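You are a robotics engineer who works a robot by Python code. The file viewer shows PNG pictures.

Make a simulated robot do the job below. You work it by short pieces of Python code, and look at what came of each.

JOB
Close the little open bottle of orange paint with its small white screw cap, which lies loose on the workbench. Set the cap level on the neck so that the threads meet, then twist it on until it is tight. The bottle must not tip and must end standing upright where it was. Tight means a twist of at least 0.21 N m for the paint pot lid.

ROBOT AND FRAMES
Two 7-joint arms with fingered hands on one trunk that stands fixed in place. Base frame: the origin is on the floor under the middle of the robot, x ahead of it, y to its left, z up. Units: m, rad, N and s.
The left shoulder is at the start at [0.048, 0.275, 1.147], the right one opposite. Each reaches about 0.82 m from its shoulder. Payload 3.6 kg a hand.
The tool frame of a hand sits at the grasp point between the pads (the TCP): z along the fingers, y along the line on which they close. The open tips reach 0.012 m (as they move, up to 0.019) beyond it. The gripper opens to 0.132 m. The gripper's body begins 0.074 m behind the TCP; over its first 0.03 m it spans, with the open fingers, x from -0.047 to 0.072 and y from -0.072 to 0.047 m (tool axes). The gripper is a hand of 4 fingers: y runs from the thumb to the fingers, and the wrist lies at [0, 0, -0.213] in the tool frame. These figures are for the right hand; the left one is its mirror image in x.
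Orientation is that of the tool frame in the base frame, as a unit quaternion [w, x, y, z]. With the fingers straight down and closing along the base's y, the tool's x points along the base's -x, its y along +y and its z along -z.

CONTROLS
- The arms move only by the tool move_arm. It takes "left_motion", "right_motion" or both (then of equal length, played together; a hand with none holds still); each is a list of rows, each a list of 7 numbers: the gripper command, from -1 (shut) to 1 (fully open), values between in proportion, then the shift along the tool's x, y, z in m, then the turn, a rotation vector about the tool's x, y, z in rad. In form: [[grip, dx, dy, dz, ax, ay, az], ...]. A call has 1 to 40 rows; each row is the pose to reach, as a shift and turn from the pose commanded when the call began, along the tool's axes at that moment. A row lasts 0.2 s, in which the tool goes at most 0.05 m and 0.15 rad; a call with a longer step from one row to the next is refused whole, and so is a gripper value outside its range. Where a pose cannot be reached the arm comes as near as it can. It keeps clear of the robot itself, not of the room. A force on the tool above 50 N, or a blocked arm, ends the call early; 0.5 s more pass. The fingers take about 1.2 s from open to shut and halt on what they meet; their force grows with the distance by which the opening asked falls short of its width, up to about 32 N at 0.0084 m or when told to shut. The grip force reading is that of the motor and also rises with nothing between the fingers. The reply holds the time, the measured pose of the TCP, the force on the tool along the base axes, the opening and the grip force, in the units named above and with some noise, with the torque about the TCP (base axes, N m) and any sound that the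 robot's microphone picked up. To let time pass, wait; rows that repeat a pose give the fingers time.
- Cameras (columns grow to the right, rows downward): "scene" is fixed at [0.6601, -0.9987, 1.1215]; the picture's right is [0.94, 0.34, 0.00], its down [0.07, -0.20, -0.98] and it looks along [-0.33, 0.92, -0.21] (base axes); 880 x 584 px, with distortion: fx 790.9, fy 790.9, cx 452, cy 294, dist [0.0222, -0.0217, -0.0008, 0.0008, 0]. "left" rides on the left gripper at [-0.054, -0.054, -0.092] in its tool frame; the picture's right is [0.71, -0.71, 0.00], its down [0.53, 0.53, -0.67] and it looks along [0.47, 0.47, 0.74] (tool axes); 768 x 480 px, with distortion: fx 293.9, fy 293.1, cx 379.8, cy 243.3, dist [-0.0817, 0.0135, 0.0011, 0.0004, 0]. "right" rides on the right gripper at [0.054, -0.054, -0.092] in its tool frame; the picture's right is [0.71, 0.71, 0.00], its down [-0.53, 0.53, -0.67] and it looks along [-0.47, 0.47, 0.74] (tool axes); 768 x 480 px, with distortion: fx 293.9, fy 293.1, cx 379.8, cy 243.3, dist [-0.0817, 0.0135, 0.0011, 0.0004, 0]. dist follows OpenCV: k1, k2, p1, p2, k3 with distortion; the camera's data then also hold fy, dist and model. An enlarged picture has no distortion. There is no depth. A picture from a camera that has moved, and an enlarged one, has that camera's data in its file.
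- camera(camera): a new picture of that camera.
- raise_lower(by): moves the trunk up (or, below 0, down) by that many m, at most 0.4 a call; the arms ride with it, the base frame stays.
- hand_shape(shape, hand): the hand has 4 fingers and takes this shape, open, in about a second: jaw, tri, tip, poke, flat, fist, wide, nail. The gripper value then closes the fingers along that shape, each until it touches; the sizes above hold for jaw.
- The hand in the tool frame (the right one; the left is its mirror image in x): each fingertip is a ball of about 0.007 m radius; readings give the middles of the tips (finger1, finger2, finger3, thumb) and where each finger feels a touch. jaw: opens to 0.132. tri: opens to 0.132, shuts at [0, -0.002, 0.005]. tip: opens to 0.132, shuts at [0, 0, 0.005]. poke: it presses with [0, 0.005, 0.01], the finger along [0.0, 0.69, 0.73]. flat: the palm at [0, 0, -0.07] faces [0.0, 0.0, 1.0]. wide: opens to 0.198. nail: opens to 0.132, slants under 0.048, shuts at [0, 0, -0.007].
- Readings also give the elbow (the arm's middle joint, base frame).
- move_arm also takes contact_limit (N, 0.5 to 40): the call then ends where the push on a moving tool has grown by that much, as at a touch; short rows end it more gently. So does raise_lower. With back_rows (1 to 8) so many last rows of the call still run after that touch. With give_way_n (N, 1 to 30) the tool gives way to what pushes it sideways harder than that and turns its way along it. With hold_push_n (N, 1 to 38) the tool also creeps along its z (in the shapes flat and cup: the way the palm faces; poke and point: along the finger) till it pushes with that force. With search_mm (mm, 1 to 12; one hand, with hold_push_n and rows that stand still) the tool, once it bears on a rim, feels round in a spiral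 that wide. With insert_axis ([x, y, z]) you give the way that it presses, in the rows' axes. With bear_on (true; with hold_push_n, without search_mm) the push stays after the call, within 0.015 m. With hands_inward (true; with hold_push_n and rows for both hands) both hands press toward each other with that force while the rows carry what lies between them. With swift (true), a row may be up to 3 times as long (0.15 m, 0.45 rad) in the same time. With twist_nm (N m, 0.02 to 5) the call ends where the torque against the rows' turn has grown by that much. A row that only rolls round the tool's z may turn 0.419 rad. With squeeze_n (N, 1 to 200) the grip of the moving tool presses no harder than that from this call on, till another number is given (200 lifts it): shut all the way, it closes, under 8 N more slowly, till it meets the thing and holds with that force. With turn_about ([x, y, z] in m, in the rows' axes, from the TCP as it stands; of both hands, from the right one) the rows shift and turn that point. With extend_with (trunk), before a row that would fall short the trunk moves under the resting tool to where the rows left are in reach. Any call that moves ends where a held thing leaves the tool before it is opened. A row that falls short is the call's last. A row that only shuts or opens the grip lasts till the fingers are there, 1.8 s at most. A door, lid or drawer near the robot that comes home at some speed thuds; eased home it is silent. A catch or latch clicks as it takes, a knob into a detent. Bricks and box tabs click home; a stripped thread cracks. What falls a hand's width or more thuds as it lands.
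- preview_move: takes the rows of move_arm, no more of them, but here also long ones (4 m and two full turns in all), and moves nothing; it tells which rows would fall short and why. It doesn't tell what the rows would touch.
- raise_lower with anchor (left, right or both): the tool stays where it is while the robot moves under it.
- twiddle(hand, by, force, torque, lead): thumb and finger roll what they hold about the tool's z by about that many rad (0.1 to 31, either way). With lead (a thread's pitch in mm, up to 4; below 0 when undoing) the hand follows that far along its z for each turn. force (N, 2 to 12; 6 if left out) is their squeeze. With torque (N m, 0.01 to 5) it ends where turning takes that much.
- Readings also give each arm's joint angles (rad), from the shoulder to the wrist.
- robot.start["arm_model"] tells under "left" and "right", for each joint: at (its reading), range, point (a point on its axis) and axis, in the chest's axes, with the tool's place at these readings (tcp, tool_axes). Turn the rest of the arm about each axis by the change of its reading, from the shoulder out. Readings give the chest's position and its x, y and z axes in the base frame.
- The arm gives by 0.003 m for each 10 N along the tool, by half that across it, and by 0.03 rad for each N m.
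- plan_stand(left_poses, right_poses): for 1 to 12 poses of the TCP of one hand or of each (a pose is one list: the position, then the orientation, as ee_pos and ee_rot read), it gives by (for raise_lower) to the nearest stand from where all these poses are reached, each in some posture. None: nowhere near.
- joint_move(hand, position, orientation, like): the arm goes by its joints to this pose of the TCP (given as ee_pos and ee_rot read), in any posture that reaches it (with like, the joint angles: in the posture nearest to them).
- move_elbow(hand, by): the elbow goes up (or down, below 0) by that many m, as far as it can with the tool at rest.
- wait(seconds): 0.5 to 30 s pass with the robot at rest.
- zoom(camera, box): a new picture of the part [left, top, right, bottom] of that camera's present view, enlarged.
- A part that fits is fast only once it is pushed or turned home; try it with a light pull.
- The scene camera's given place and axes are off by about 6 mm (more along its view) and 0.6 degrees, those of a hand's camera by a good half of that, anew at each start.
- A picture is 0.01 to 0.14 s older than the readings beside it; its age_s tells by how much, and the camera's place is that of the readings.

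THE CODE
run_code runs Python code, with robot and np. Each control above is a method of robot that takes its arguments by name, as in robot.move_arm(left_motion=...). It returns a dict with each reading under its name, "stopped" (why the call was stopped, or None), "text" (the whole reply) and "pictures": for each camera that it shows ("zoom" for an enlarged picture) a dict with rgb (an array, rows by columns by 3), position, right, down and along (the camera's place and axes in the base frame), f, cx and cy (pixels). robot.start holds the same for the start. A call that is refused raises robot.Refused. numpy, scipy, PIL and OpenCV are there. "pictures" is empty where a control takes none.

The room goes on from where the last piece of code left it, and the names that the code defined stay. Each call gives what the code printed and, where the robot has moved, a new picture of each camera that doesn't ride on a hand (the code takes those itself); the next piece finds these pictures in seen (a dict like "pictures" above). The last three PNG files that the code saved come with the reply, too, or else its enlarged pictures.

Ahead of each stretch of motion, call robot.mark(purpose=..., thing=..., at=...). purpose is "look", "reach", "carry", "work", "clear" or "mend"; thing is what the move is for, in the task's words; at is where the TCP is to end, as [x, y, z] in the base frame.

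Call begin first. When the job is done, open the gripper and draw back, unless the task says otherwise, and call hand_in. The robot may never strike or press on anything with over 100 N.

Request:
begin()

```text
The code runs in /workdir/runs/start0.
t: 0.0
left_ee_pos: [0.4161, -0.0438, 1.0766]
left_ee_rot: [0.0, 0.0, 1.0, -0.001]
left_contact_force: [0.1, 0.9, -0.8]
left_torque: [0.0, -0.02, -0.01]
left_finger_gap: 0.1321
left_grip_force: 0.1
left_shape: jaw
left_fingertips: [[-0.0733, 0.0, 0.0048], [-0.0001, 0.0733, 0.0048], [0.0734, 0.0005, 0.0048], [-0.0001, -0.0725, 0.0048]]
left_joint angles: [1.829, 0.321, -1.072, 1.337, -1.401, 1.808, -0.134]
left_elbow: [0.35, 0.2273, 1.2192]
right_ee_pos: [0.3606, -0.4097, 1.1074]
right_ee_rot: [-0.001, 0.0, 1.0, -0.001]
right_contact_force: [-0.7, 0.4, -0.7]
right_torque: [0.0, 0.01, 0.02]
right_finger_gap: 0.1319
right_grip_force: 0.2
right_shape: jaw
right_fingertips: [[0.0714, 0.0001, 0.0055], [-0.0001, 0.0714, 0.0046], [-0.0718, 0.0, 0.0052], [0.0002, -0.0731, 0.0048]]
right_joint angles: [1.094, 1.559, -0.456, 1.937, -1.22, 2.011, 2.34]
right_elbow: [0.1571, -0.5693, 1.1898]
trunk travel left (down, up): [-0.4, 0.276]
chest position: [0.0094, -0.0001, 1.122]
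chest axes: [[0.9992, 0.0, -0.0389], [0.0, 1.0, 0.0001], [0.0389, -0.0001, 0.9992]]
at 0 s; pictures: scene
```

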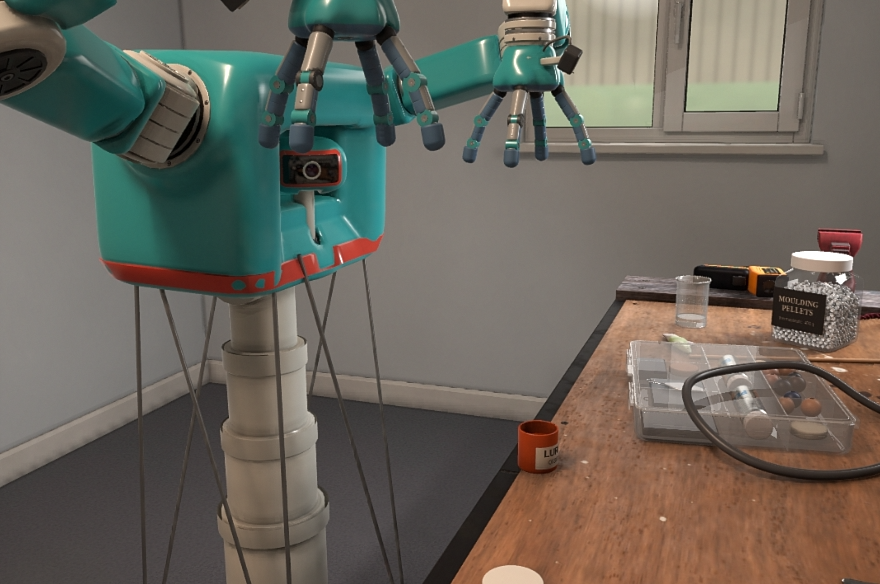

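```python
from PIL import Image
import cv2
def save(p,name):
    Image.fromarray(p['rgb']).save(name)
print(robot.start.keys())
print(robot.start['arm_model'])
L=robot.camera(camera='left'); R=robot.camera(camera='right')
pl=L['pictures']['left']; pr=R['pictures']['right']
save(pl,'l0.png'); save(pr,'r0.png')
print({k:v for k,v in pl.items() if k!='rgb'})
print({k:v for k,v in pr.items() if k!='rgb'})
z=robot.zoom(camera='scene',box=[440,400,640,584])
save(z['pictures']['zoom'],'z0.png')
print({k:v for k,v in z['pictures']['zoom'].items() if k!='rgb'})
```

```text
dict_keys(['stopped', 'text', 't', 'left_ee_pos', 'left_ee_rot', 'left_contact_force', 'left_torque', 'left_finger_gap', 'left_grip_force', 'left_shape', 'left_fingertips', 'left_joint angles', 'left_elbow', 'right_ee_pos', 'right_ee_rot', 'right_contact_force', 'right_torque', 'right_finger_gap', 'right_grip_force', 'right_shape', 'right_fingertips', 'right_joint angles', 'right_elbow', 'trunk travel left (down, up)', 'chest position', 'chest axes', 'pictures', 'arm_model'])
{'left': {'at': [1.82928, 0.32044, -1.07233, 1.33675, -1.40185, 1.80764, -0.13526], 'range': [[-1.15192, 2.96706], [-0.40143, 2.56563], [-2.56563, 2.56563], [0.03491, 2.51327], [-2.86234, 2.86234], [-2.00713, 2.00713], [-3.00197, 3.00197]], 'point': [[0.019, 0.2146, 0.0015], [0.0384, 0.2752, 0.0256], [0.1289, 0.27, 0.0491], [0.3368, 0.2293, 0.1094], [0.3762, 0.1455, 0.1373], [0.4001, -0.0431, 0.1842], [0.4022, -0.0431, 0.1293]], 'axis': [[0.0002, -0.9554, -0.2955], [-0.2565, -0.2856, 0.9234], [-0.9663, 0.056, -0.2511], [0.2348, -0.2066, -0.9498], [-0.1219, 0.9632, -0.2396], [0.9901, 0.1349, 0.0384], [-0.0388, 0.0001, 0.9993]], 'slides': [False, False, False, False, False, False, False], 'tcp': [0.4083, -0.0431, -0.0285], 'tool_axes': [[-0.9993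, -0.0001, -0.0388], [-0.0001, 1.0, -0.0001], [0.0388, -0.0001, -0.9993]]}, 'right': {'at': [1.09415, 1.55945, -0.45466, 1.93819, -1.22051, 2.01132, 2.33979], 'range': [[-1.15192, 2.96706], [-0.40143, 2.56563], [-2.56563, 2.56563], [0.03491, 2.51327], [-2.86234, 2.86234], [-2.00713, 2.00713], [-3.00197, 3.00197]], 'point': [[0.019, -0.2145, 0.0015], [0.0368, -0.2793, 0.0119], [0.0623, -0.3683, 0.0257], [0.1446, -0.567, 0.0736], [0.2185, -0.5317, 0.1249], [0.3426, -0.4086, 0.2133], [0.3447, -0.4086, 0.1583]], 'axis': [[-0.0003, -0.9553, 0.2956], [-0.458, -0.2626, -0.8493], [0.2721, -0.9509, 0.1473], [-0.5591, -0.0317, 0.8285], [0.6332, 0.6288, 0.4513], [-0.6946, 0.7189, -0.027], [0.0388, 0.0, -0.9992]], 'slides': [False, False, False, False, False, False, False], 'tcp': [0.3508, -0.4086, 0.0005], 'tool_axes': [[-0.9992, 0.0003, -0.0388], [0.0003, 1.0, 0.0], [0.0388, 0.0, -0.9992]]}}
{'position': array([ 0.4736, -0.0978,  1.1687]), 'right': array([-7.078e-01, -7.064e-01,  4.000e-04]), 'down': array([-0.5254,  0.5267,  0.6682]), 'along': array([-0.4723,  0.4727, -0.744 ]), 'f': 293.9, 'cx': 379.8, 'cy': 243.3, 'fy': 293.1, 'dist': array([-0.0817,  0.0135,  0.0011,  0.0004,  0.    ]), 'model': 'radial', 'age_s': 0.047}
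{'position': array([ 0.3053, -0.4619,  1.2007]), 'right': array([-7.068e-01,  7.074e-01,  5.000e-04]), 'down': array([0.5263, 0.5253, 0.6687]), 'along': array([ 0.4728,  0.4729, -0.7436]), 'f': 293.9, 'cx': 379.8, 'cy': 243.3, 'fy': 293.1, 'dist': array([-0.0817,  0.0135,  0.0011,  0.0004,  0.    ]), 'model': 'radial', 'age_s': 0.029}
{'position': array([ 0.6601, -0.9987,  1.1215]), 'right': array([0.9409, 0.3388, 0.    ]), 'down': array([ 0.0715, -0.1986, -0.9775]), 'along': array([-0.3312,  0.9197, -0.2111]), 'f': 2499.0, 'cx': 162.6, 'cy': -334.6, 'age_s': 0.029}
at 0 s; pictures: l0.png, r0.png, z0.png
```

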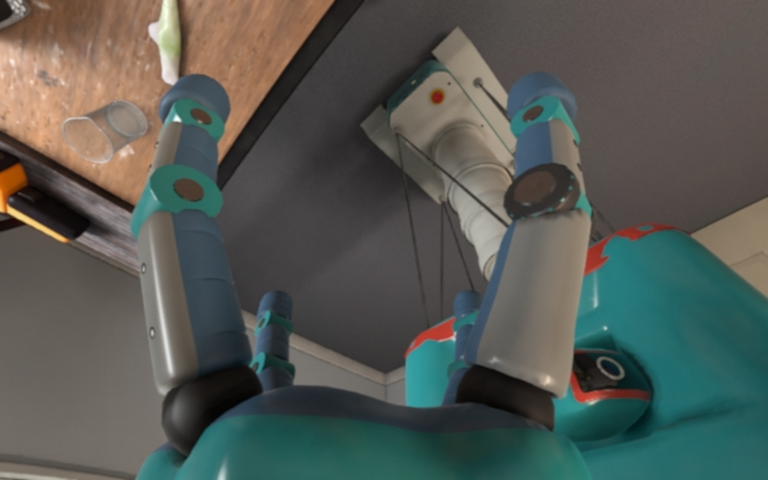

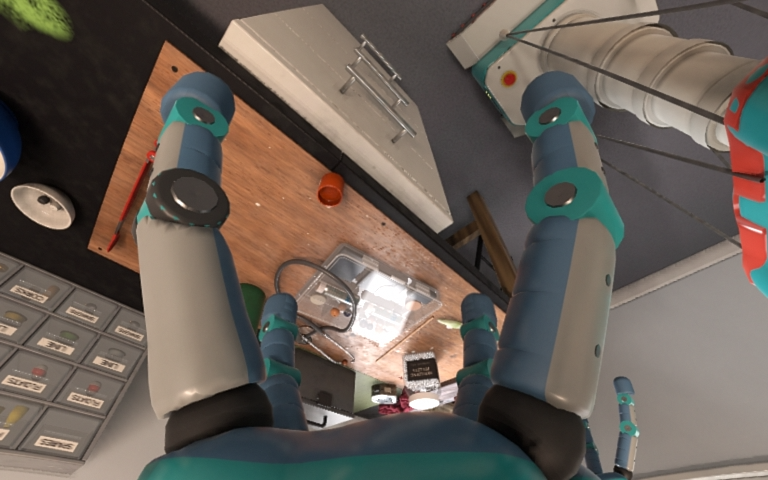

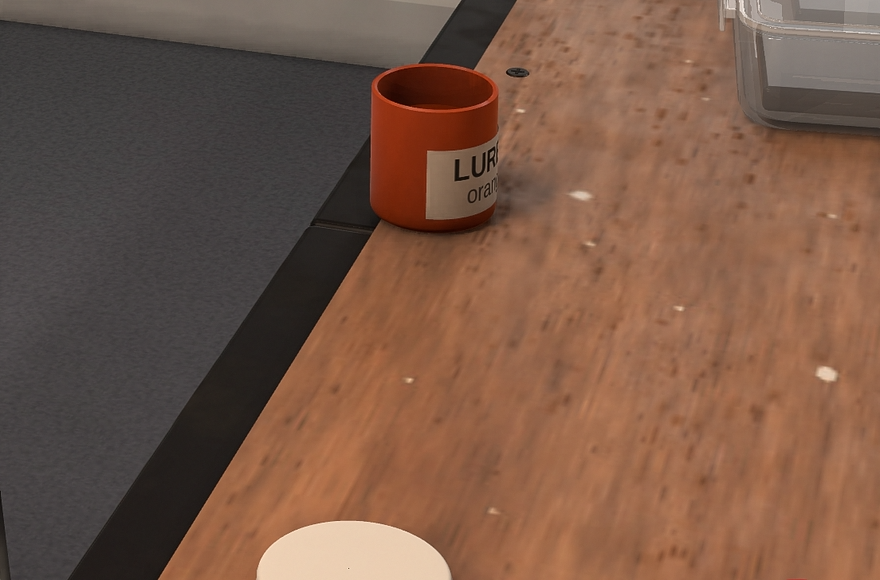

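```python
def ray(p,u,v):
    if 'dist' in p and p.get('dist') is not None:
        K=np.array([[p['f'],0,p['cx']],[0,p.get('fy',p['f']),p['cy']],[0,0,1.]])
        x,y=cv2.undistortPointsIter(np.array([[[u,v]]],float),K,np.array(p['dist'],float),None,None,(3,100,1e-9))[0,0]
    else:
        x=(u-p['cx'])/p['f']; y=(v-p['cy'])/p.get('fy',p['f'])
    d=x*np.array(p['right'])+y*np.array(p['down'])+np.array(p['along'])
    return np.array(p['position']),d/np.linalg.norm(d)
def proj(p,X):
    X=np.atleast_2d(X)-np.array(p['position'])
    c=np.stack([X@np.array(p['right']),X@np.array(p['down']),X@np.array(p['along'])],1)
    x=c[:,0]/c[:,2]; y=c[:,1]/c[:,2]
    if 'dist' in p and p.get('dist') is not None:
        k1,k2,p1,p2,k3=p['dist']; r2=x*x+y*y; f=1+k1*r2+k2*r2*r2+k3*r2**3
        x,y=x*f+2*p1*x*y+p2*(r2+2*x*x), y*f+p1*(r2+2*y*y)+2*p2*x*y
    return np.stack([p['cx']+p['f']*x,p['cy']+p.get('fy',p['f'])*y],1)
def tri(rs):
    A=np.zeros((3,3));b=np.zeros(3)
    for o,d in rs:
        M=np.eye(3)-np.outer(d,d);A+=M;b+=M@o
    X=np.linalg.solve(A,b)
    return X,[np.linalg.norm(np.cross(X-o,d)) for o,d in rs]
def onz(r,z):
    o,d=r; return o+d*(z-o[2])/d[2]
def meta(p): return {k:v for k,v in p.items() if k!='rgb'}
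zs1=robot.zoom(camera='scene',box=[480,395,600,485])['pictures']['zoom']; save(zs1,'zs1.png')
zs2=robot.zoom(camera='scene',box=[440,494,580,584])['pictures']['zoom']; save(zs2,'zs2.png')
zr1=robot.zoom(camera='right',box=[240,140,400,240])['pictures']['zoom']; save(zr1,'zr1.png')
for p in (zs1,zs2,zr1): print(p['rgb'].shape,meta(p))
```

```text
(580, 880, 3) {'position': array([ 0.6601, -0.9987,  1.1215]), 'right': array([0.9409, 0.3388, 0.    ]), 'down': array([ 0.0715, -0.1986, -0.9775]), 'along': array([-0.3312,  0.9197, -0.2111]), 'f': 5100.7, 'cx': -126.8, 'cy': -650.9, 'age_s': 0.029}
(580, 880, 3) {'position': array([ 0.6601, -0.9987,  1.1215]), 'right': array([0.9409, 0.3388, 0.    ]), 'down': array([ 0.0715, -0.1986, -0.9775]), 'along': array([-0.3312,  0.9197, -0.2111]), 'f': 4977.8, 'cx': 76.0, 'cy': -1249.5, 'age_s': 0.029}
(480, 768, 3) {'position': array([ 0.3053, -0.4619,  1.2007]), 'right': array([-7.068e-01,  7.074e-01,  5.000e-04]), 'down': array([0.5263, 0.5253, 0.6687]), 'along': array([ 0.4728,  0.4729, -0.7436]), 'f': 1361.4, 'cx': 670.5, 'cy': 495.1, 'age_s': 0.029}
at 0 s; pictures: zs1.png, zs2.png, zr1.png
```

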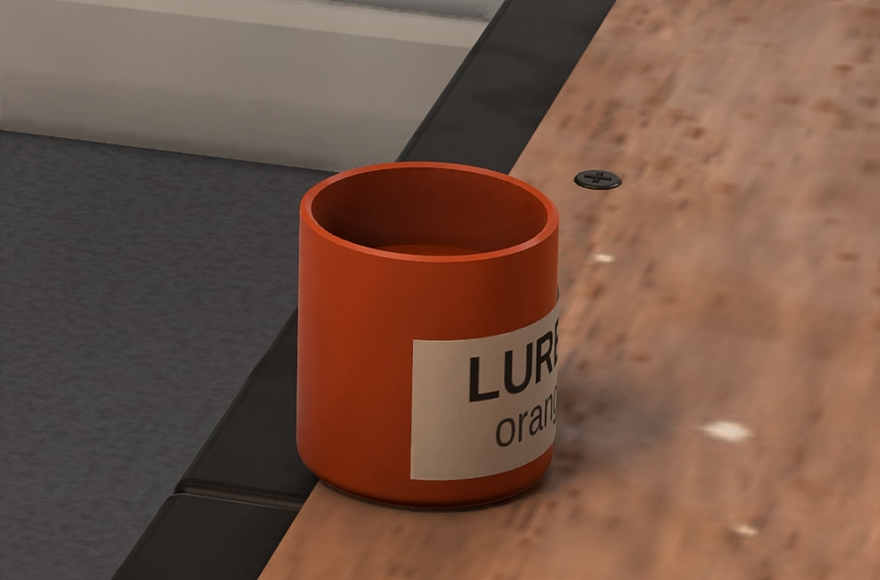

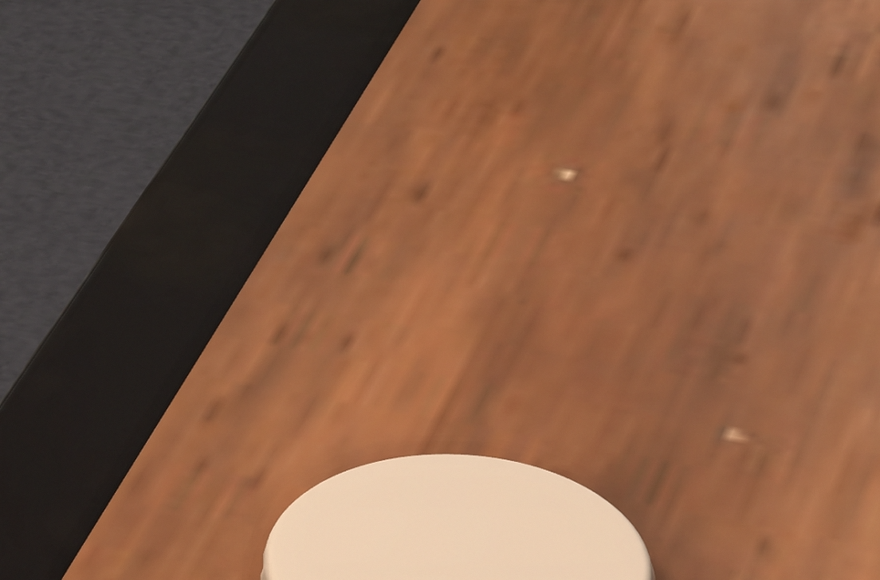

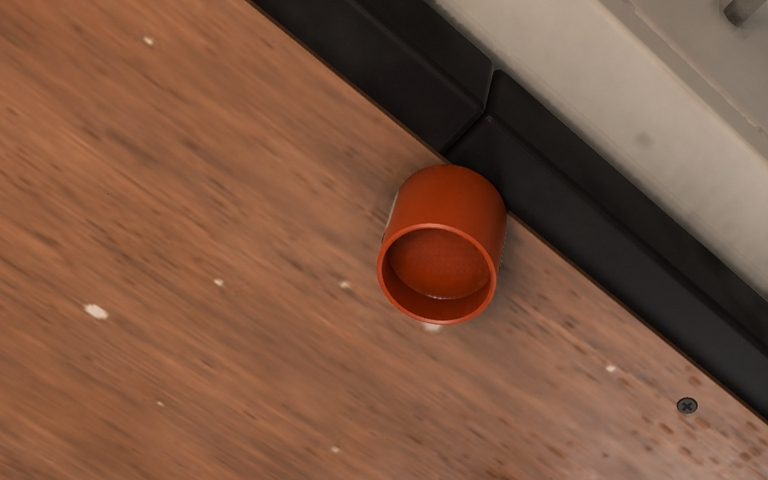

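```python
pairs={'rim':((429,212),(437,273)),'screw':((598,179),(687,405)),'spot1':((603,258),(611,368)),'spot2':((725,431),(432,327)),'spot3':((745,530),(345,285))}
for k,(a,b) in pairs.items():
    print(k,tri([ray(zs1,*a),ray(zr1,*b)]))
print('s', tri([ray(zs2,566,175),ray(zr1,148,41)]))
z0=z['pictures']['zoom']
print('s', tri([ray(z0,826,373),ray(zr1,96,312)]))
print('s', tri([ray(z0,680,308),ray(zr1,219,283)]))
```

```text
rim (array([ 0.50903856, -0.3553018 ,  0.85899894]), [np.float64(0.0001139994696002488), np.float64(0.00011399946960021926)])
screw (array([ 0.51075618, -0.24827955,  0.82435309]), [np.float64(0.00032497705477933217), np.float64(0.00032497705477935326)])
spot1 (array([ 0.51798544, -0.27807033,  0.8237625 ]), [np.float64(0.00011462422920611823), np.float64(0.00011462422920608097)])
spot2 (array([ 0.5472672 , -0.33259421,  0.82359962]), [np.float64(0.0006150728860052144), np.float64(0.0006150728860053076)])
spot3 (array([ 0.55517663, -0.36264442,  0.8229649 ]), [np.float64(0.00013034824103862614), np.float64(0.0001303482410386558)])
s (array([ 0.52737265, -0.45184054,  0.822296  ]), [np.float64(0.0004180932149387874), np.float64(0.00041809321493895126)])
s (array([ 0.62266781, -0.41489853,  0.82278639]), [np.float64(4.02650146446166e-05), np.float64(4.0265014644478116e-05)])
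s (array([ 0.58389964, -0.39219261,  0.82276561]), [np.float64(5.257107119746633e-05), np.float64(5.257107119757231e-05)])
at 0 s; pictures: none, as the robot has not moved
```

```python
from scipy.optimize import least_squares
def fitcirc(p,pts,z):
    P=np.array([onz(ray(p,*q),z) for q in pts])[:,:2]
    f=lambda a: np.linalg.norm(P-a[:2],axis=1)-a[2]
    s=least_squares(f,[*P.mean(0),0.02]); return s.x,np.abs(s.fun).max()
rimS=[(300,208),(429,161),(558,216),(430,263),(340,173),(520,181),(335,243),(520,249)]
print(fitcirc(zs1,rimS,0.859))
rimR=[(377,268),(436,223),(497,277),(440,324)]
print(fitcirc(zr1,rimR,0.859))
cap=[(265,555),(275,523),(300,497),(350,469),(400,457),(450,454),(500,459),(550,473),(600,499),(635,532),(650,563)]
for zz in (0.83,0.835,0.84,0.845): print(zz,fitcirc(zs2,cap,zz))
print(onz(ray(zs1,432,510),0.823))
print(proj(pr,[[0.553,-0.53,0.835]]))
for q in [(62,580),(420,0)]: print(onz(ray(zs2,*q),0.823))
for q in [(258,580),(617,0)]: print(onz(ray(zs1,*q),0.823))
for q in [(112,580),(505,0)]: print(onz(ray(zs1,*q),0.823))
for q in [(166,41),(88,248)]: print('board',onz(ray(pr,*q),0.823))
for q in [(110,248),(150,160),(43,205)]: print('brush',onz(ray(pr,*q),0.823))
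for q in [(640,445),(850,452),(700,450),(780,478)]: print('box',onz(ray(seen['scene'] if 'seen' in globals() and seen else robot.start['pictures']['scene'],*q),0.823))
zr2=robot.zoom(camera='right',box=[100,40,300,200])['pictures']['zoom']; save(zr2,'zr2.png')
zs3=robot.zoom(camera='scene',box=[500,230,880,584])['pictures']['zoom']; save(zs3,'zs3.png')
```

```text
(array([ 0.50881825, -0.35467897,  0.01789798]), np.float64(0.0007489839857946837))
(array([ 0.50939009, -0.35490699,  0.01753934]), np.float64(2.5164586536379624e-05))
0.83 (array([ 0.54000581, -0.5490095 ,  0.01971871]), np.float64(0.00023772709130127564))
0.835 (array([ 0.54206575, -0.55672289,  0.01938048]), np.float64(0.00023364943954512496))
0.84 (array([ 0.54412568, -0.56443628,  0.01904225]), np.float64(0.00022957178781523105))
0.845 (array([ 0.54618561, -0.57214967,  0.01870403]), np.float64(0.00022549413607287835))
[ 0.51425083 -0.37108717  0.823     ]
[[203.85423328 125.67700912]]
[ 0.49913396 -0.5560727   0.823     ]
[ 0.49777357 -0.41456386  0.823     ]
[ 0.49784894 -0.39946092  0.823     ]
[ 0.49578312 -0.15986633  0.823     ]
[ 0.47986384 -0.40593701  0.823     ]
[ 0.47742005 -0.16647852  0.823     ]
board [ 0.49811462 -0.60796063  0.823     ]
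board [ 0.94499674 -0.60625802  0.823     ]
brush [ 0.91158392 -0.57273589  0.823     ]
brush [ 0.6645487  -0.57068792  0.823     ]
brush [ 0.88579898 -0.68812726  0.823     ]
box [ 0.5891859  -0.27603029  0.823     ]
box [ 0.77335391 -0.22617949  0.823     ]
box [ 0.64306693 -0.26884606  0.823     ]
box [ 0.71042144 -0.30757378  0.823     ]
at 0 s; pictures: zr2.png, zs3.png
```

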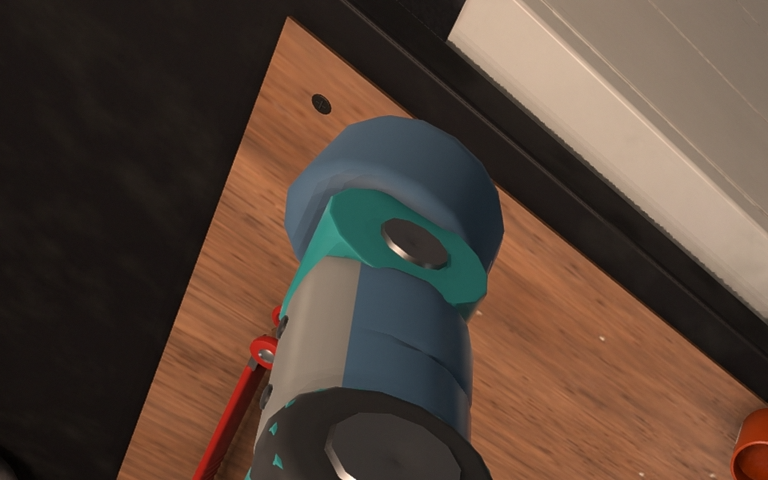

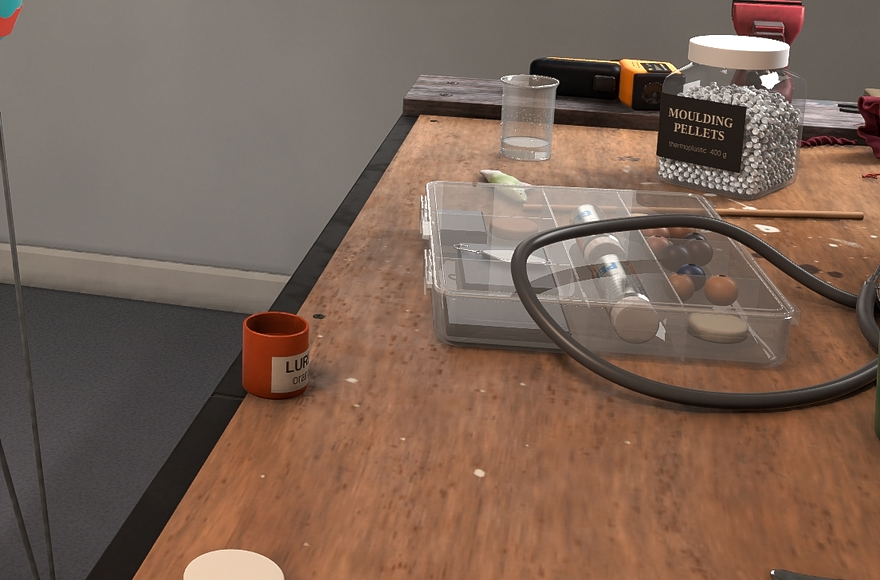

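```python
from scipy.spatial.transform import Rotation as Rot
def q2R(q): return Rot.from_quat([q[1],q[2],q[3],q[0]])
def R2q(R):
    x,y,z,w=R.as_quat(); return [w,x,y,z]
Rdown=Rot.from_matrix(np.array([[-1,0,0],[0,1,0],[0,0,-1.]]))
def Ryaw(a): return Rdown*Rot.from_rotvec([0,0,a])   # a about tool z (clockwise from above)
AM=robot.start['arm_model']
def fk(side,q,st):
    m=AM[side]; Rm=np.eye(3); t=np.zeros(3); pts=[]
    for i in range(7):
        p=np.array(m['point'][i]); a=np.array(m['axis'][i]); a/=np.linalg.norm(a)
        pts.append(Rm@p+t)
        Ri=Rot.from_rotvec(a*(q[i]-m['at'][i])).as_matrix()
        t=Rm@(p-Ri@p)+t; Rm=Rm@Ri
    C=np.array(st['chest axes']).T; c=np.array(st['chest position'])
    return C@(Rm@np.array(m['tcp'])+t)+c, C@Rm@np.array(m['tool_axes']).T, [C@p+c for p in pts]
st=robot.start
print(fk('right',st['right_joint angles'],st)[:2])
def ik(side,pos,R,q0,st,w=0.002):
    q0=np.array(q0); rg=np.array(AM[side]['range']).copy(); rg[6]=[-9,9]
    def f(q):
        p,M,_=fk(side,q,st)
        return np.r_[p-pos,0.3*Rot.from_matrix(M@R.as_matrix().T).as_rotvec(),w*(q-q0)[:6]]
    s=least_squares(f,np.clip(q0,rg[:,0]+1e-3,rg[:,1]-1e-3),bounds=(rg[:,0],rg[:,1])); return s.x,np.abs(s.fun[:6]).max()
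q=st['right_joint angles']
for P in ([0.542,-0.557,0.92],[0.542,-0.557,0.842],[0.509,-0.355,0.89],[0.509,-0.355,0.868]):
    q,e=ik('right',np.array(P),Ryaw(0),q,st); print(P,np.round(q,2),e,np.round(fk('right',q,st)[2][3],3))
print(robot.plan_stand(right_poses=[[0.542,-0.557,0.842]+R2q(Ryaw(-4.7)),[0.509,-0.355,0.868]+R2q(Ryaw(-4.7))])['text'])
p0=np.array(st['right_ee_pos']);R0=q2R(st['right_ee_rot'])
rows=[]
for P,a in (([0.45,-0.48,1.02],-2.2),([0.542,-0.557,0.92],-4.4),([0.542,-0.557,0.842],-4.4),([0.509,-0.355,0.89],-4.4),([0.509,-0.355,0.868],-4.4)):
    rows.append([0]+list(R0.inv().apply(np.array(P)-p0))+[0,0,a])
r=robot.preview_move(right_motion=rows); print(r)
```

```text
(array([ 0.36005764, -0.40869521,  1.10844022]), array([[-0.99990778,  0.00115848, -0.00176316],
       [ 0.00116064,  0.99999875,  0.00112738],
       [ 0.00176446,  0.00111378, -0.99990778]]))
[0.542, -0.557, 0.92] [ 1.12  1.14 -0.83  0.88 -1.75  1.66  1.51] 4.9209773452352223e-05 [ 0.257 -0.511  1.113]
[0.542, -0.557, 0.842] [ 1.02  1.06 -0.84  0.82 -1.77  1.51  1.48] 2.2831161808900546e-06 [ 0.258 -0.504  1.077]
[0.509, -0.355, 0.89] [ 1.04  1.07 -0.87  1.55 -1.74  1.65  2.21] 1.473037628041407e-05 [ 0.261 -0.503  1.084]
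[0.509, -0.355, 0.868] [ 1.01  1.05 -0.88  1.54 -1.76  1.62  2.2 ] 6.971975472502834e-07 [ 0.26  -0.502  1.074]
by: -0.1
{'stopped': None, 'text': 'every row is in reach\nright fingertips at the last pose, as now bent (base frame): [[0.531, -0.285, 0.865], [0.577, -0.376, 0.865], [0.486, -0.422, 0.865], [0.439, -0.331, 0.865]]', 'every row is in reach': '', 'right fingertips at the last pose, as now bent (base frame)': [[0.531, -0.285, 0.865], [0.577, -0.376, 0.865], [0.486, -0.422, 0.865], [0.439, -0.331, 0.865]], 'pictures': {}}
at 0 s; pictures: scene
```

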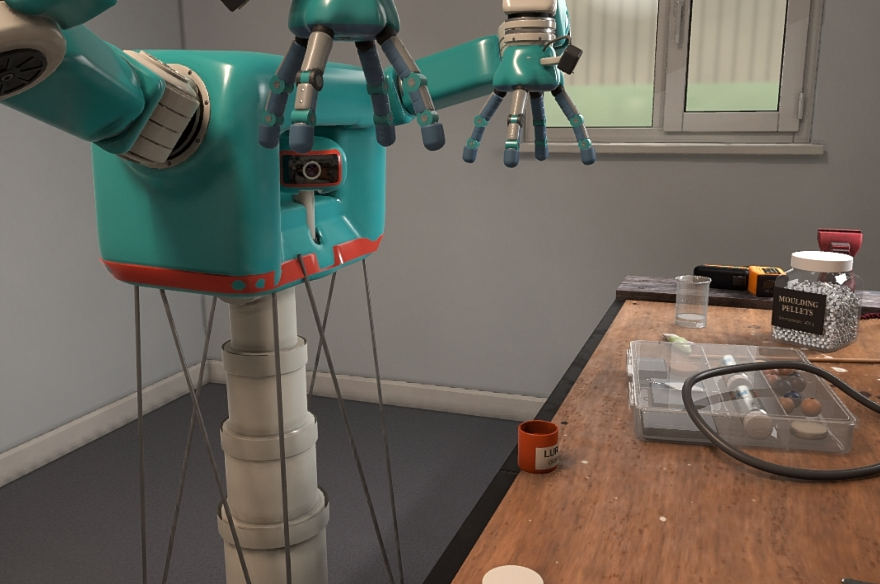

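```python
last=robot.start
def pose(side='right',s=None):
    s=s or last
    return np.array(s[side+'_ee_pos']),q2R(s[side+'_ee_rot'])
def gcmd(gap): return 2*gap/0.132-1
def prof(n,ramp=3):
    v=np.ones(n)
    for i in range(min(ramp,n//2)):
        v[i]=v[-1-i]=(i+1)/(ramp+1)
    return np.cumsum(v)/v.sum()
def show(r,side='right'):
    print('stopped:',r['stopped'])
    for k in r:
        if k.startswith(side) or k in('t','chest position') or 'sound' in k: print(' ',k,r[k])
def yaw_of(R):
    v=(Rdown.inv()*R); M=v.as_matrix(); return np.arctan2(M[1,0],M[0,0]), R.as_matrix()[:,2]
p0,R0=pose()
goal=np.array([0.542,-0.557,0.895]); yaw=-4.25
robot.mark(purpose='reach',thing='white screw cap',at=[0.542,-0.557,0.842])
S=prof(33); rows=[]
c1=p0+np.array([0.08,-0.065,-0.03]); c2=goal+np.array([0,0,0.11])
for s in S:
    P=(1-s)**3*p0+3*(1-s)**2*s*c1+3*(1-s)*s*s*c2+s**3*goal
    g=1+(gcmd(0.062)-1)*min(1,s*1.2)
    rows.append([g]+list(R0.inv().apply(P-p0))+[0,0,yaw*s])
print(robot.preview_move(right_motion=rows)['text'])
last=robot.move_arm(right_motion=rows); show(last)
print(yaw_of(pose()[1]))
h1=robot.camera(camera='right')['pictures']['right']; save(h1,'h1.png')
```

```text
every row is in reach
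right fingertips at the last pose, as now bent (base frame): [[0.573, -0.491, 0.892], [0.606, -0.588, 0.892], [0.509, -0.62, 0.892], [0.476, -0.523, 0.892]]
stopped: None
  t 7.7
  right_ee_pos [0.5408, -0.5548, 0.8979]
  right_ee_rot [-0.001, 0.851, 0.525, 0.002]
  right_contact_force [0.0, 0.3, 0.0]
  right_torque [-0.01, -0.02, 0.0]
  right_finger_gap 0.0628
  right_grip_force 0.1
  right_shape jaw
  right_fingertips [[0.0372, 0.0003, 0.0047], [-0.0004, 0.0385, 0.005], [-0.0377, -0.0005, 0.0055], [0.0002, -0.0386, 0.0049]]
  right_joint angles [1.117, 1.157, -0.941, 0.899, -1.663, 1.573, -2.723]
  right_elbow [0.2521, -0.5117, 1.111]
  right joints allow a turn about the tool's z of [5.76, -0.175]
  chest position [0.0091, -0.001, 1.1238]
(np.float64(2.036054193543837), array([ 0.0023544 ,  0.00380264, -0.99999   ]))
at 8 s; pictures: scene, h1.png
```

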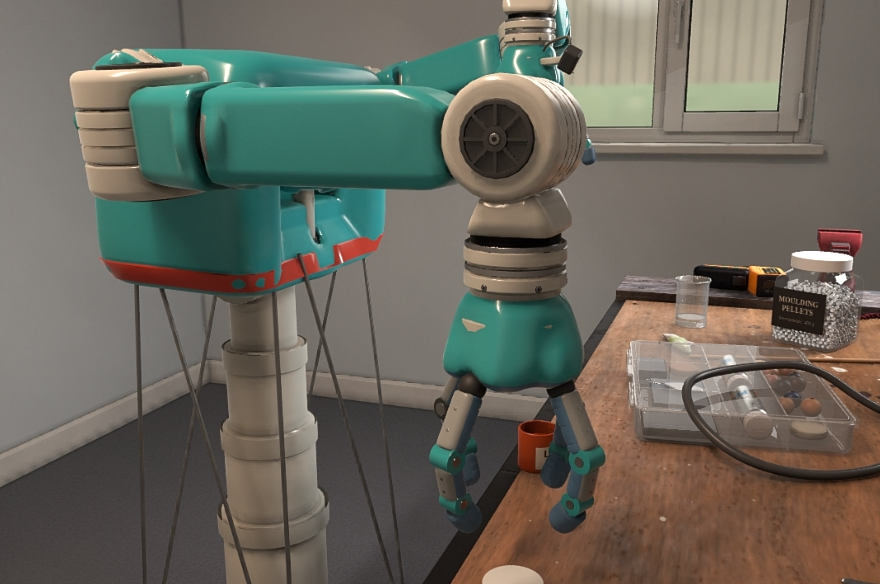

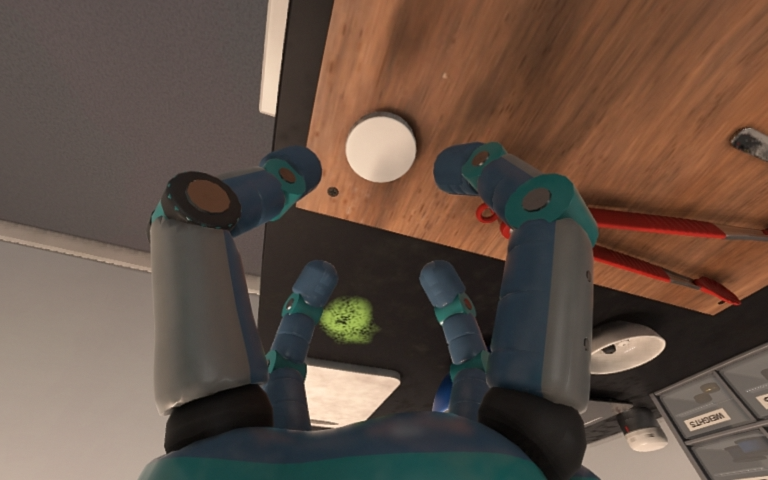

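```python
zc=robot.zoom(camera='right',box=[310,100,454,190])['pictures']['zoom']; save(zc,'zc.png'); print(meta(zc))
zc2=robot.zoom(camera='right',box=[260,40,520,220])['pictures']['zoom']; save(zc2,'zc2.png'); print(meta(zc2))
zs4=robot.zoom(camera='scene',box=[400,380,640,584])['pictures']['zoom']; save(zs4,'zs4.png'); print(meta(zs4))
```

```text
{'position': array([ 0.5166, -0.4825,  0.9899]), 'right': array([0.949 , 0.3153, 0.0039]), 'down': array([ 0.2324, -0.7078,  0.667 ]), 'along': array([ 0.213 , -0.6321, -0.745 ]), 'f': 1501.6, 'cx': 372.6, 'cy': 754.0, 'age_s': 0.048}
{'position': array([ 0.5166, -0.4825,  0.9899]), 'right': array([0.949 , 0.3153, 0.0039]), 'down': array([ 0.2324, -0.7078,  0.667 ]), 'along': array([ 0.213 , -0.6321, -0.745 ]), 'f': 730.0, 'cx': 356.6, 'cy': 538.0, 'age_s': 0.048}
{'position': array([ 0.6601, -0.9987,  1.1215]), 'right': array([0.9409, 0.3388, 0.    ]), 'down': array([ 0.0715, -0.1986, -0.9775]), 'along': array([-0.3312,  0.9197, -0.2111]), 'f': 2253.7, 'cx': 246.5, 'cy': -244.8, 'age_s': 0.048}
at 8 s; pictures: zc.png, zc2.png, zs4.png
```

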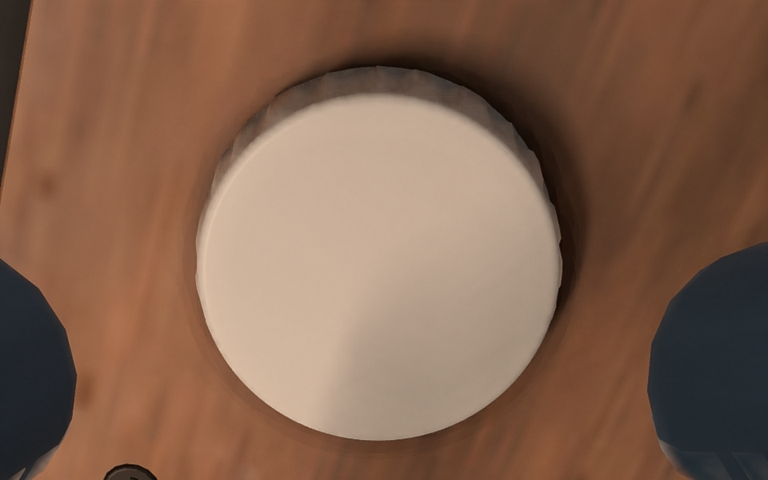

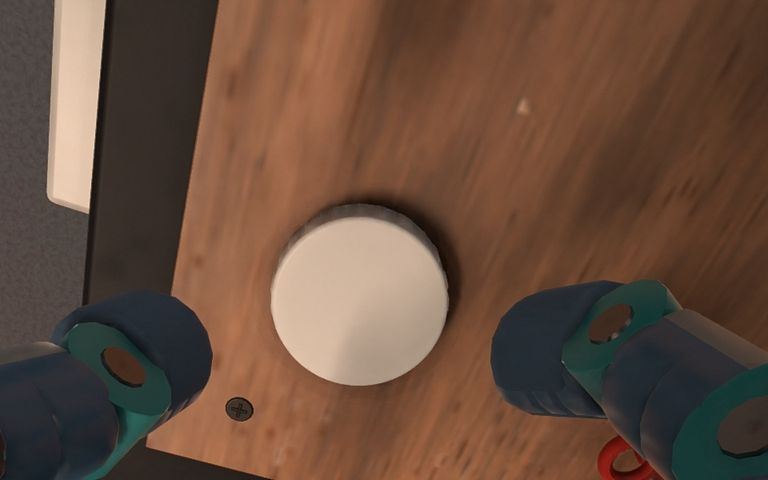

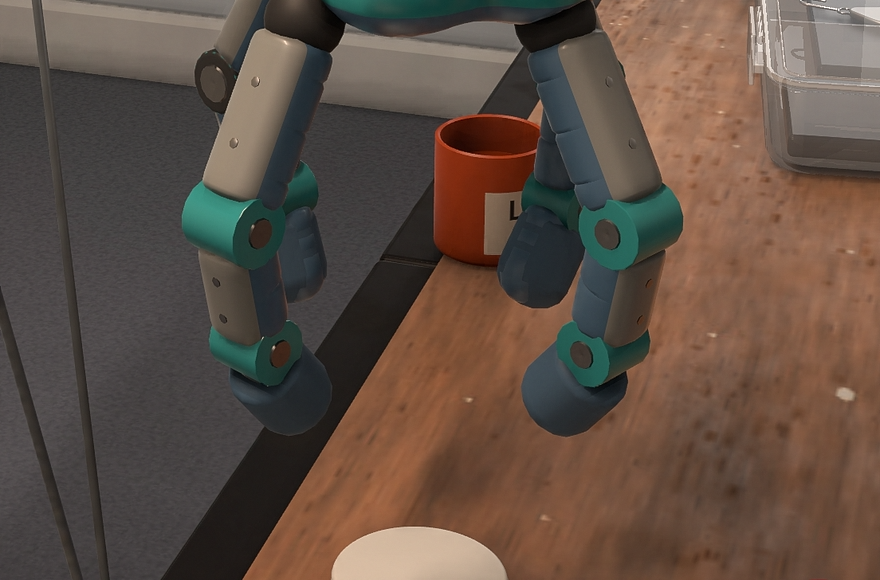

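```python
top=[(380,440),(300,422),(240,380),(205,320),(198,268),(460,422),(520,377),(552,320),(560,268),(380,93),(300,111),(460,111),(240,155),(520,158)]
for zz in (0.829,0.831,0.833,0.835,0.837):
    print(zz,fitcirc(zc,top,zz),fitcirc(zs2,cap,zz)[0])
bot=[(380,66),(330,73),(425,71),(275,97),(470,90),(513,122),(240,130)]
print('bot',fitcirc(zc,bot,0.823), onz(ray(zc,380,66),0.823))
print('spot',tri([ray(zs2,735,434),ray(zc2,523,106)]))
print('screw',tri([ray(zr2,321,104),ray(zc2,239,408)]), onz(ray(zc2,239,408),0.823),onz(ray(zr2,321,104),0.823))
print('corner',tri([ray(zr2,287,16),ray(zc2,147,446)]))
# scene-camera check against fingertips
p,R=pose(); T=p+R.apply(np.array(last['right_fingertips'])); print(T); print(proj(zs4,T)); print(proj(zc2,T))
img=zs4['rgb'].copy()
for t,u in zip(T,proj(zs4,T)):
    d=(t-zs4['position'])@zs4['along']; cv2.circle(img,tuple(np.round(u).astype(int)),int(round(0.007*zs4['f']/d)),(255,255,0),1)
Image.fromarray(img).save('o1.png')
img=h1['rgb'].copy()
for t,u in zip(T,proj(h1,T)):
    d=(t-h1['position'])@h1['along']; cv2.circle(img,tuple(np.round(u).astype(int)),int(round(0.007*h1['f']/d)),(255,255,0),1)
Image.fromarray(img).save('o2.png')
```

```text
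0.829 (array([ 0.54082294, -0.55116865,  0.02027782]), np.float64(0.00018830803431539242)) [ 0.53959382 -0.54746683  0.01978636]
0.831 (array([ 0.54052184, -0.5503151 ,  0.02002577]), np.float64(0.00018596735005760312)) [ 0.5404178  -0.55055218  0.01965107]
0.833 (array([ 0.54022075, -0.54946154,  0.01977371]), np.float64(0.00018362666580337347)) [ 0.54124177 -0.55363754  0.01951577]
0.835 (array([ 0.53991966, -0.54860798,  0.01952166]), np.float64(0.00018128598154821748)) [ 0.54206575 -0.55672289  0.01938048]
0.837 (array([ 0.53961857, -0.54775443,  0.0192696 ]), np.float64(0.00017894529728177885)) [ 0.54288972 -0.55980825  0.01924519]
bot (array([ 0.54078593, -0.55091952,  0.02082673]), np.float64(9.08062617551754e-05)) [ 0.53426505 -0.53115169  0.823     ]
spot (array([ 0.55943611, -0.50329923,  0.82248305]), [np.float64(6.053340625839777e-05), np.float64(6.05334062584111e-05)])
screw (array([ 0.52000323, -0.5890733 ,  0.8237033 ]), [np.float64(0.000454908816450277), np.float64(0.00045490881645007667)]) [ 0.5202171  -0.59001594  0.823     ] [ 0.52008099 -0.58888973  0.823     ]
corner (array([ 0.49852805, -0.60939683,  0.82280998]), [np.float64(0.0005268216516338235), np.float64(0.0005268216516339531)])
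[[ 0.55776891 -0.52167119  0.89336588]
 [ 0.57503996 -0.57241168  0.89291359]
 [ 0.52345204 -0.58824714  0.89223191]
 [ 0.50640425 -0.53728455  0.89298557]]
[[529.23909086 278.60717158]
 [556.27291267 393.57258984]
 [296.67485517 390.54749603]
 [296.93407406 275.01400077]]
[[538.96421594 350.42220431]
 [494.47645242 602.6312171 ]
 [215.73662327 596.4539406 ]
 [165.99093212 341.06032955]]
at 8 s; pictures: o1.png, o2.png
```

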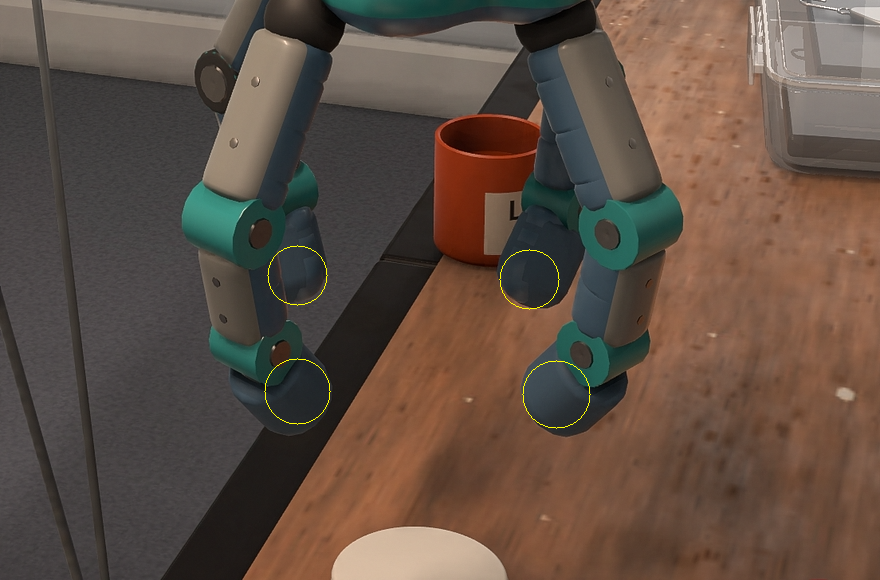

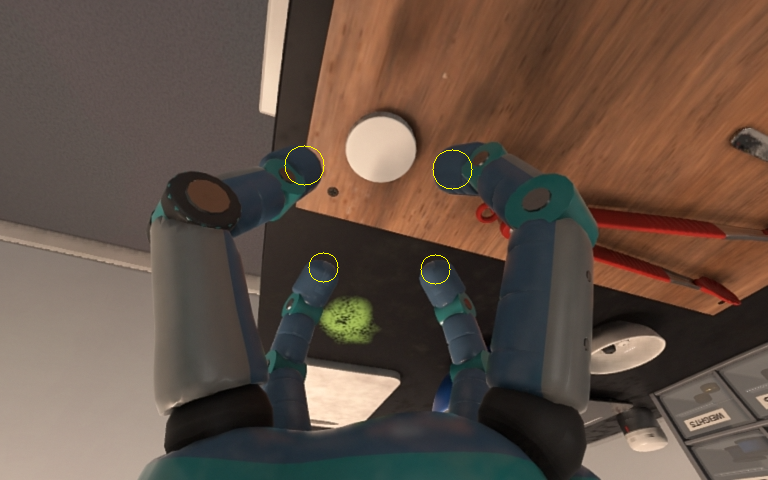

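```python
def rows_to(P,Rg,g0,g1,n,side='right',ramp=2):
    p0,R0=pose(side); d=R0.inv().apply(np.array(P)-p0); rv=(R0.inv()*Rg).as_rotvec()
    return [[g0+(g1-g0)*s]+list(d*s)+list(rv*s) for s in prof(n,ramp)]
robot.mark(purpose='reach',thing='white screw cap',at=[0.5405,-0.5505,0.835])
G=gcmd(0.054)
last=robot.move_arm(right_motion=rows_to([0.5405,-0.5505,0.842],Ryaw(-4.25),gcmd(0.062),G,6)); show(last)
last=robot.move_arm(right_motion=[[G,0,0,0.0015*(i+1),0,0,0] for i in range(7)],contact_limit=2.5); show(last)
print(last['text'])
h2=robot.camera(camera='right')['pictures']['right']; save(h2,'h2.png')
zc=robot.zoom(camera='right',box=[260,140,500,290])['pictures']['zoom']; save(zc,'zc.png'); print(meta(zc))
```

```text
stopped: None
  t 9.3
  right_ee_pos [0.5418, -0.5518, 0.8418]
  right_ee_rot [0.001, 0.85, 0.527, -0.003]
  right_contact_force [-0.6, -0.4, 0.6]
  right_torque [0.01, 0.01, 0.03]
  right_finger_gap 0.0552
  right_grip_force 0.0
  right_shape jaw
  right_fingertips [[0.0333, 0.0001, 0.005], [0.0, 0.0333, 0.0051], [-0.0337, 0.0006, 0.0049], [0.0, -0.034, 0.0047]]
  right_joint angles [1.051, 1.093, -0.963, 0.852, -1.682, 1.475, -2.737]
  right_elbow [0.2576, -0.5065, 1.0876]
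  right joints allow a turn about the tool's z of [5.76, -0.175]
  chest position [0.0092, -0.0011, 1.1238]
stopped: stopped in row 7 (right hand): the force on the tool changed by as much as was asked; the commanded pose now lies on the row's line, as far along as the tool got
  t 11.4
  right_ee_pos [0.5406, -0.5512, 0.8329]
  right_ee_rot [0.0, 0.849, 0.528, 0.0]
  right_contact_force [0.2, 0.5, 3.1]
  right_torque [0.03, -0.05, 0.0]
  right_finger_gap 0.0543
  right_grip_force 0.1
  right_shape jaw
  right_fingertips [[0.0333, 0.0001, 0.005], [0.0, 0.0333, 0.0051], [-0.0337, 0.0006, 0.0049], [0.0, -0.034, 0.0047]]
  right_touch [[0.034, -0.0004, 0.0125], [0.0014, 0.0329, 0.0135], None, None]
  right_joint angles [1.038, 1.084, -0.965, 0.846, -1.681, 1.457, -2.74]
  right_elbow [0.256, -0.5064, 1.0871]
  right joints allow a turn about the tool's z of [5.76, -0.175]
  chest position [0.0089, -0.0007, 1.1238]
t: 11.4
left_ee_pos: [0.4157, -0.0433, 1.0761]
left_ee_rot: [0.0, 0.0, 1.0, -0.001]
left_contact_force: [-0.6, 0.5, 0.3]
left_torque: [0.01, -0.01, 0.01]
left_finger_gap: 0.1321
left_grip_force: 0.0
left_shape: jaw
left_fingertips: [[-0.0733, 0.0, 0.0048], [-0.0001, 0.0733, 0.0048], [0.0734, 0.0005, 0.0048], [-0.0001, -0.0725, 0.0048]]
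left_joint angles: [1.826, 0.321, -1.073, 1.34, -1.403, 1.806, -0.134]
left_elbow: [0.3492, 0.2301, 1.2197]
right_ee_pos: [0.5406, -0.5512, 0.8329]
right_ee_rot: [0.0, 0.849, 0.528, 0.0]
right_contact_force: [0.2, 0.5, 3.1]
right_torque: [0.03, -0.05, 0.0]
right_finger_gap: 0.0543
right_grip_force: 0.1
right_shape: jaw
right_fingertips: [[0.0333, 0.0001, 0.005], [0.0, 0.0333, 0.0051], [-0.0337, 0.0006, 0.0049], [0.0, -0.034, 0.0047]]
right_touch: [[0.034, -0.0004, 0.0125], [0.0014, 0.0329, 0.0135], -, -]
right_joint angles: [1.038, 1.084, -0.965, 0.846, -1.681, 1.457, -2.74]
right_elbow: [0.256, -0.5064, 1.0871]
right joints allow a turn about the tool's z of: [5.76, -0.175]
trunk travel left (down, up): [-0.401, 0.275]
chest position: [0.0089, -0.0007, 1.1238]
chest axes: [[0.9993, 0.0, -0.0382], [0.0, 1.0, -0.0002], [0.0382, 0.0002, 0.9993]]
stopped in row 7 (right hand): the force on the tool changed by as much as was asked; the commanded pose now lies on the row's line, as far along as the tool got
{'position': array([ 0.5161, -0.4767,  0.926 ]), 'right': array([ 0.9472,  0.3207, -0.0032]), 'down': array([ 0.2405, -0.7035,  0.6687]), 'along': array([ 0.2121, -0.6342, -0.7435]), 'f': 916.7, 'cx': 383.5, 'cy': 331.7, 'age_s': 0.045}
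at 11 s; pictures: scene, h2.png, zc.png
```

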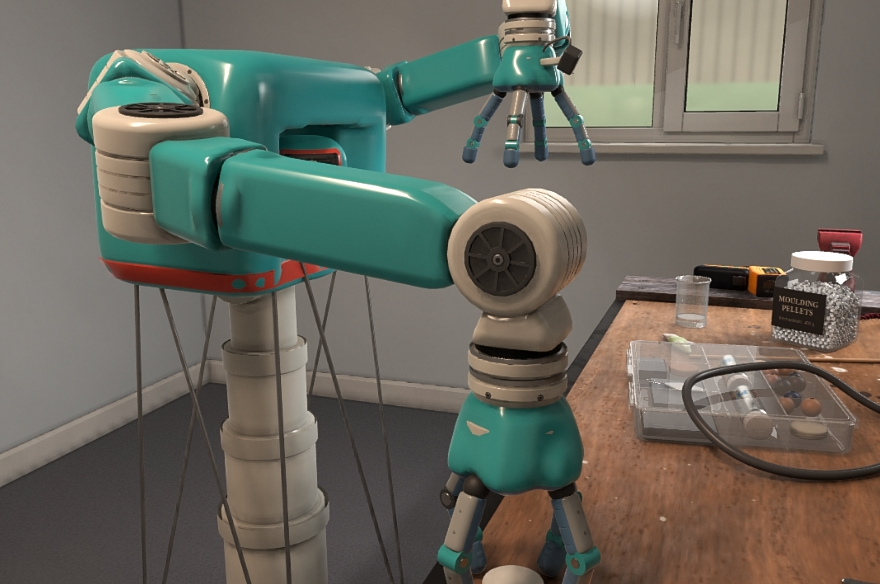

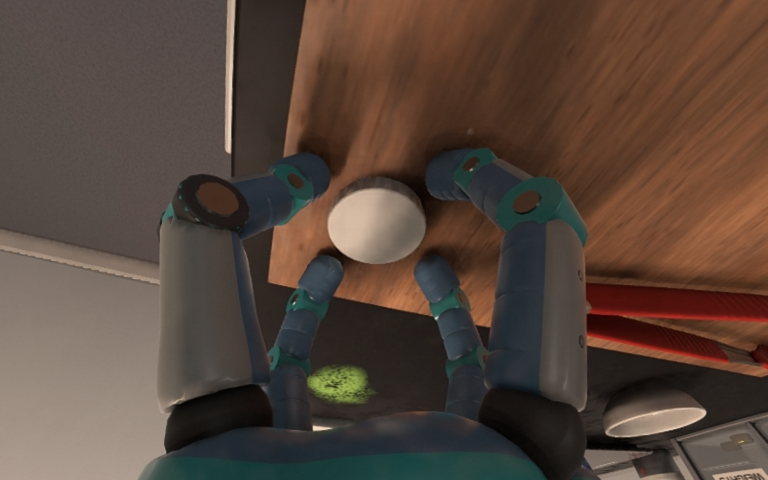

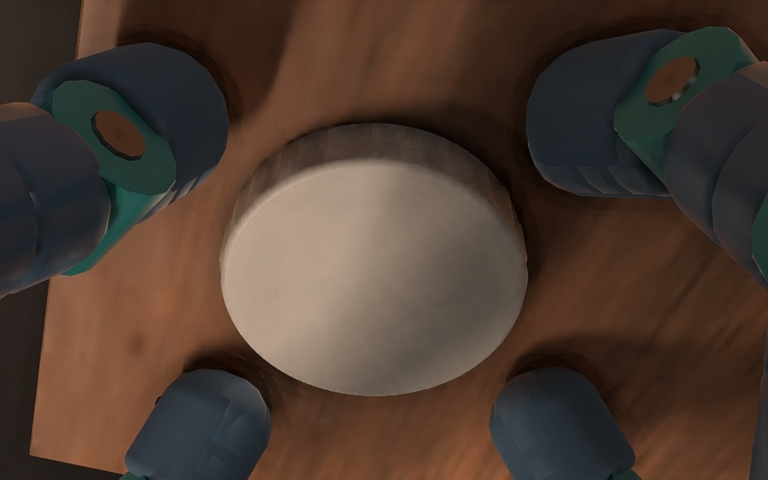

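```python
top=[(375,395),(300,380),(250,343),(222,275),(450,380),(500,342),(526,275),(375,159),(300,176),(450,174),(250,208),(500,212)]
for zz in (0.829,0.831,0.833): print(zz,fitcirc(zc,top,zz))
bot=[(375,123),(320,130),(430,131),(270,155),(480,158),(245,185),(505,188)]
for zz in (0.821,0.823): print('bot',zz,fitcirc(zc,bot,zz),onz(ray(zc,375,123),zz))
robot.mark(purpose='reach',thing='white screw cap',at=[0.5405,-0.551,0.833])
last=robot.move_arm(right_motion=[[-1,0,0,0,0,0,0]],squeeze_n=8); show(last)
zc3=robot.zoom(camera='right',box=[260,140,500,290])['pictures']['zoom']; save(zc3,'zc3.png')
```

```text
0.829 (array([ 0.54012031, -0.55259199,  0.0205917 ]), np.float64(0.000288791954723408))
0.831 (array([ 0.53962505, -0.55102721,  0.02016713]), np.float64(0.0002828374814469563))
0.833 (array([ 0.53912978, -0.54946242,  0.01974256]), np.float64(0.0002768830081596625))
bot 0.821 (array([ 0.53996242, -0.55227957,  0.02083638]), np.float64(0.00015778872713068104)) [ 0.53351548 -0.53261794  0.821     ]
bot 0.823 (array([ 0.5395079 , -0.55083996,  0.0204395 ]), np.float64(0.00015478322760275123)) [ 0.53318375 -0.53155283  0.823     ]
stopped: None
  t 12.7
  right_ee_pos [0.5407, -0.5515, 0.8324]
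  right_ee_rot [0.0, 0.849, 0.528, -0.002]
  right_contact_force [1.1, -0.1, 1.2]
  right_mean force [0.64, 0.12, 2.56]
  right_torque [-0.05, -0.04, 0.0]
  right_finger_gap 0.0374
  right_grip_force 7.7
  right_shape jaw
  right_fingertips [[0.025, -0.0004, 0.0046], [-0.0005, 0.0244, 0.0051], [-0.0243, -0.0005, 0.0049], [0.0001, -0.0232, 0.0045]]
  right_touch [[0.0197, -0.0008, 0.0064], [-0.0001, 0.0213, 0.0068], [-0.0198, 0.0005, 0.0067], [0.0001, -0.0199, 0.0048]]
  right_joint angles [1.038, 1.084, -0.965, 0.846, -1.682, 1.456, -2.738]
  right_elbow [0.256, -0.5064, 1.0871]
  right joints allow a turn about the tool's z of [5.76, -0.175]
  chest position [0.0092, -0.0009, 1.1238]
at 13 s; pictures: scene, zc3.png
```

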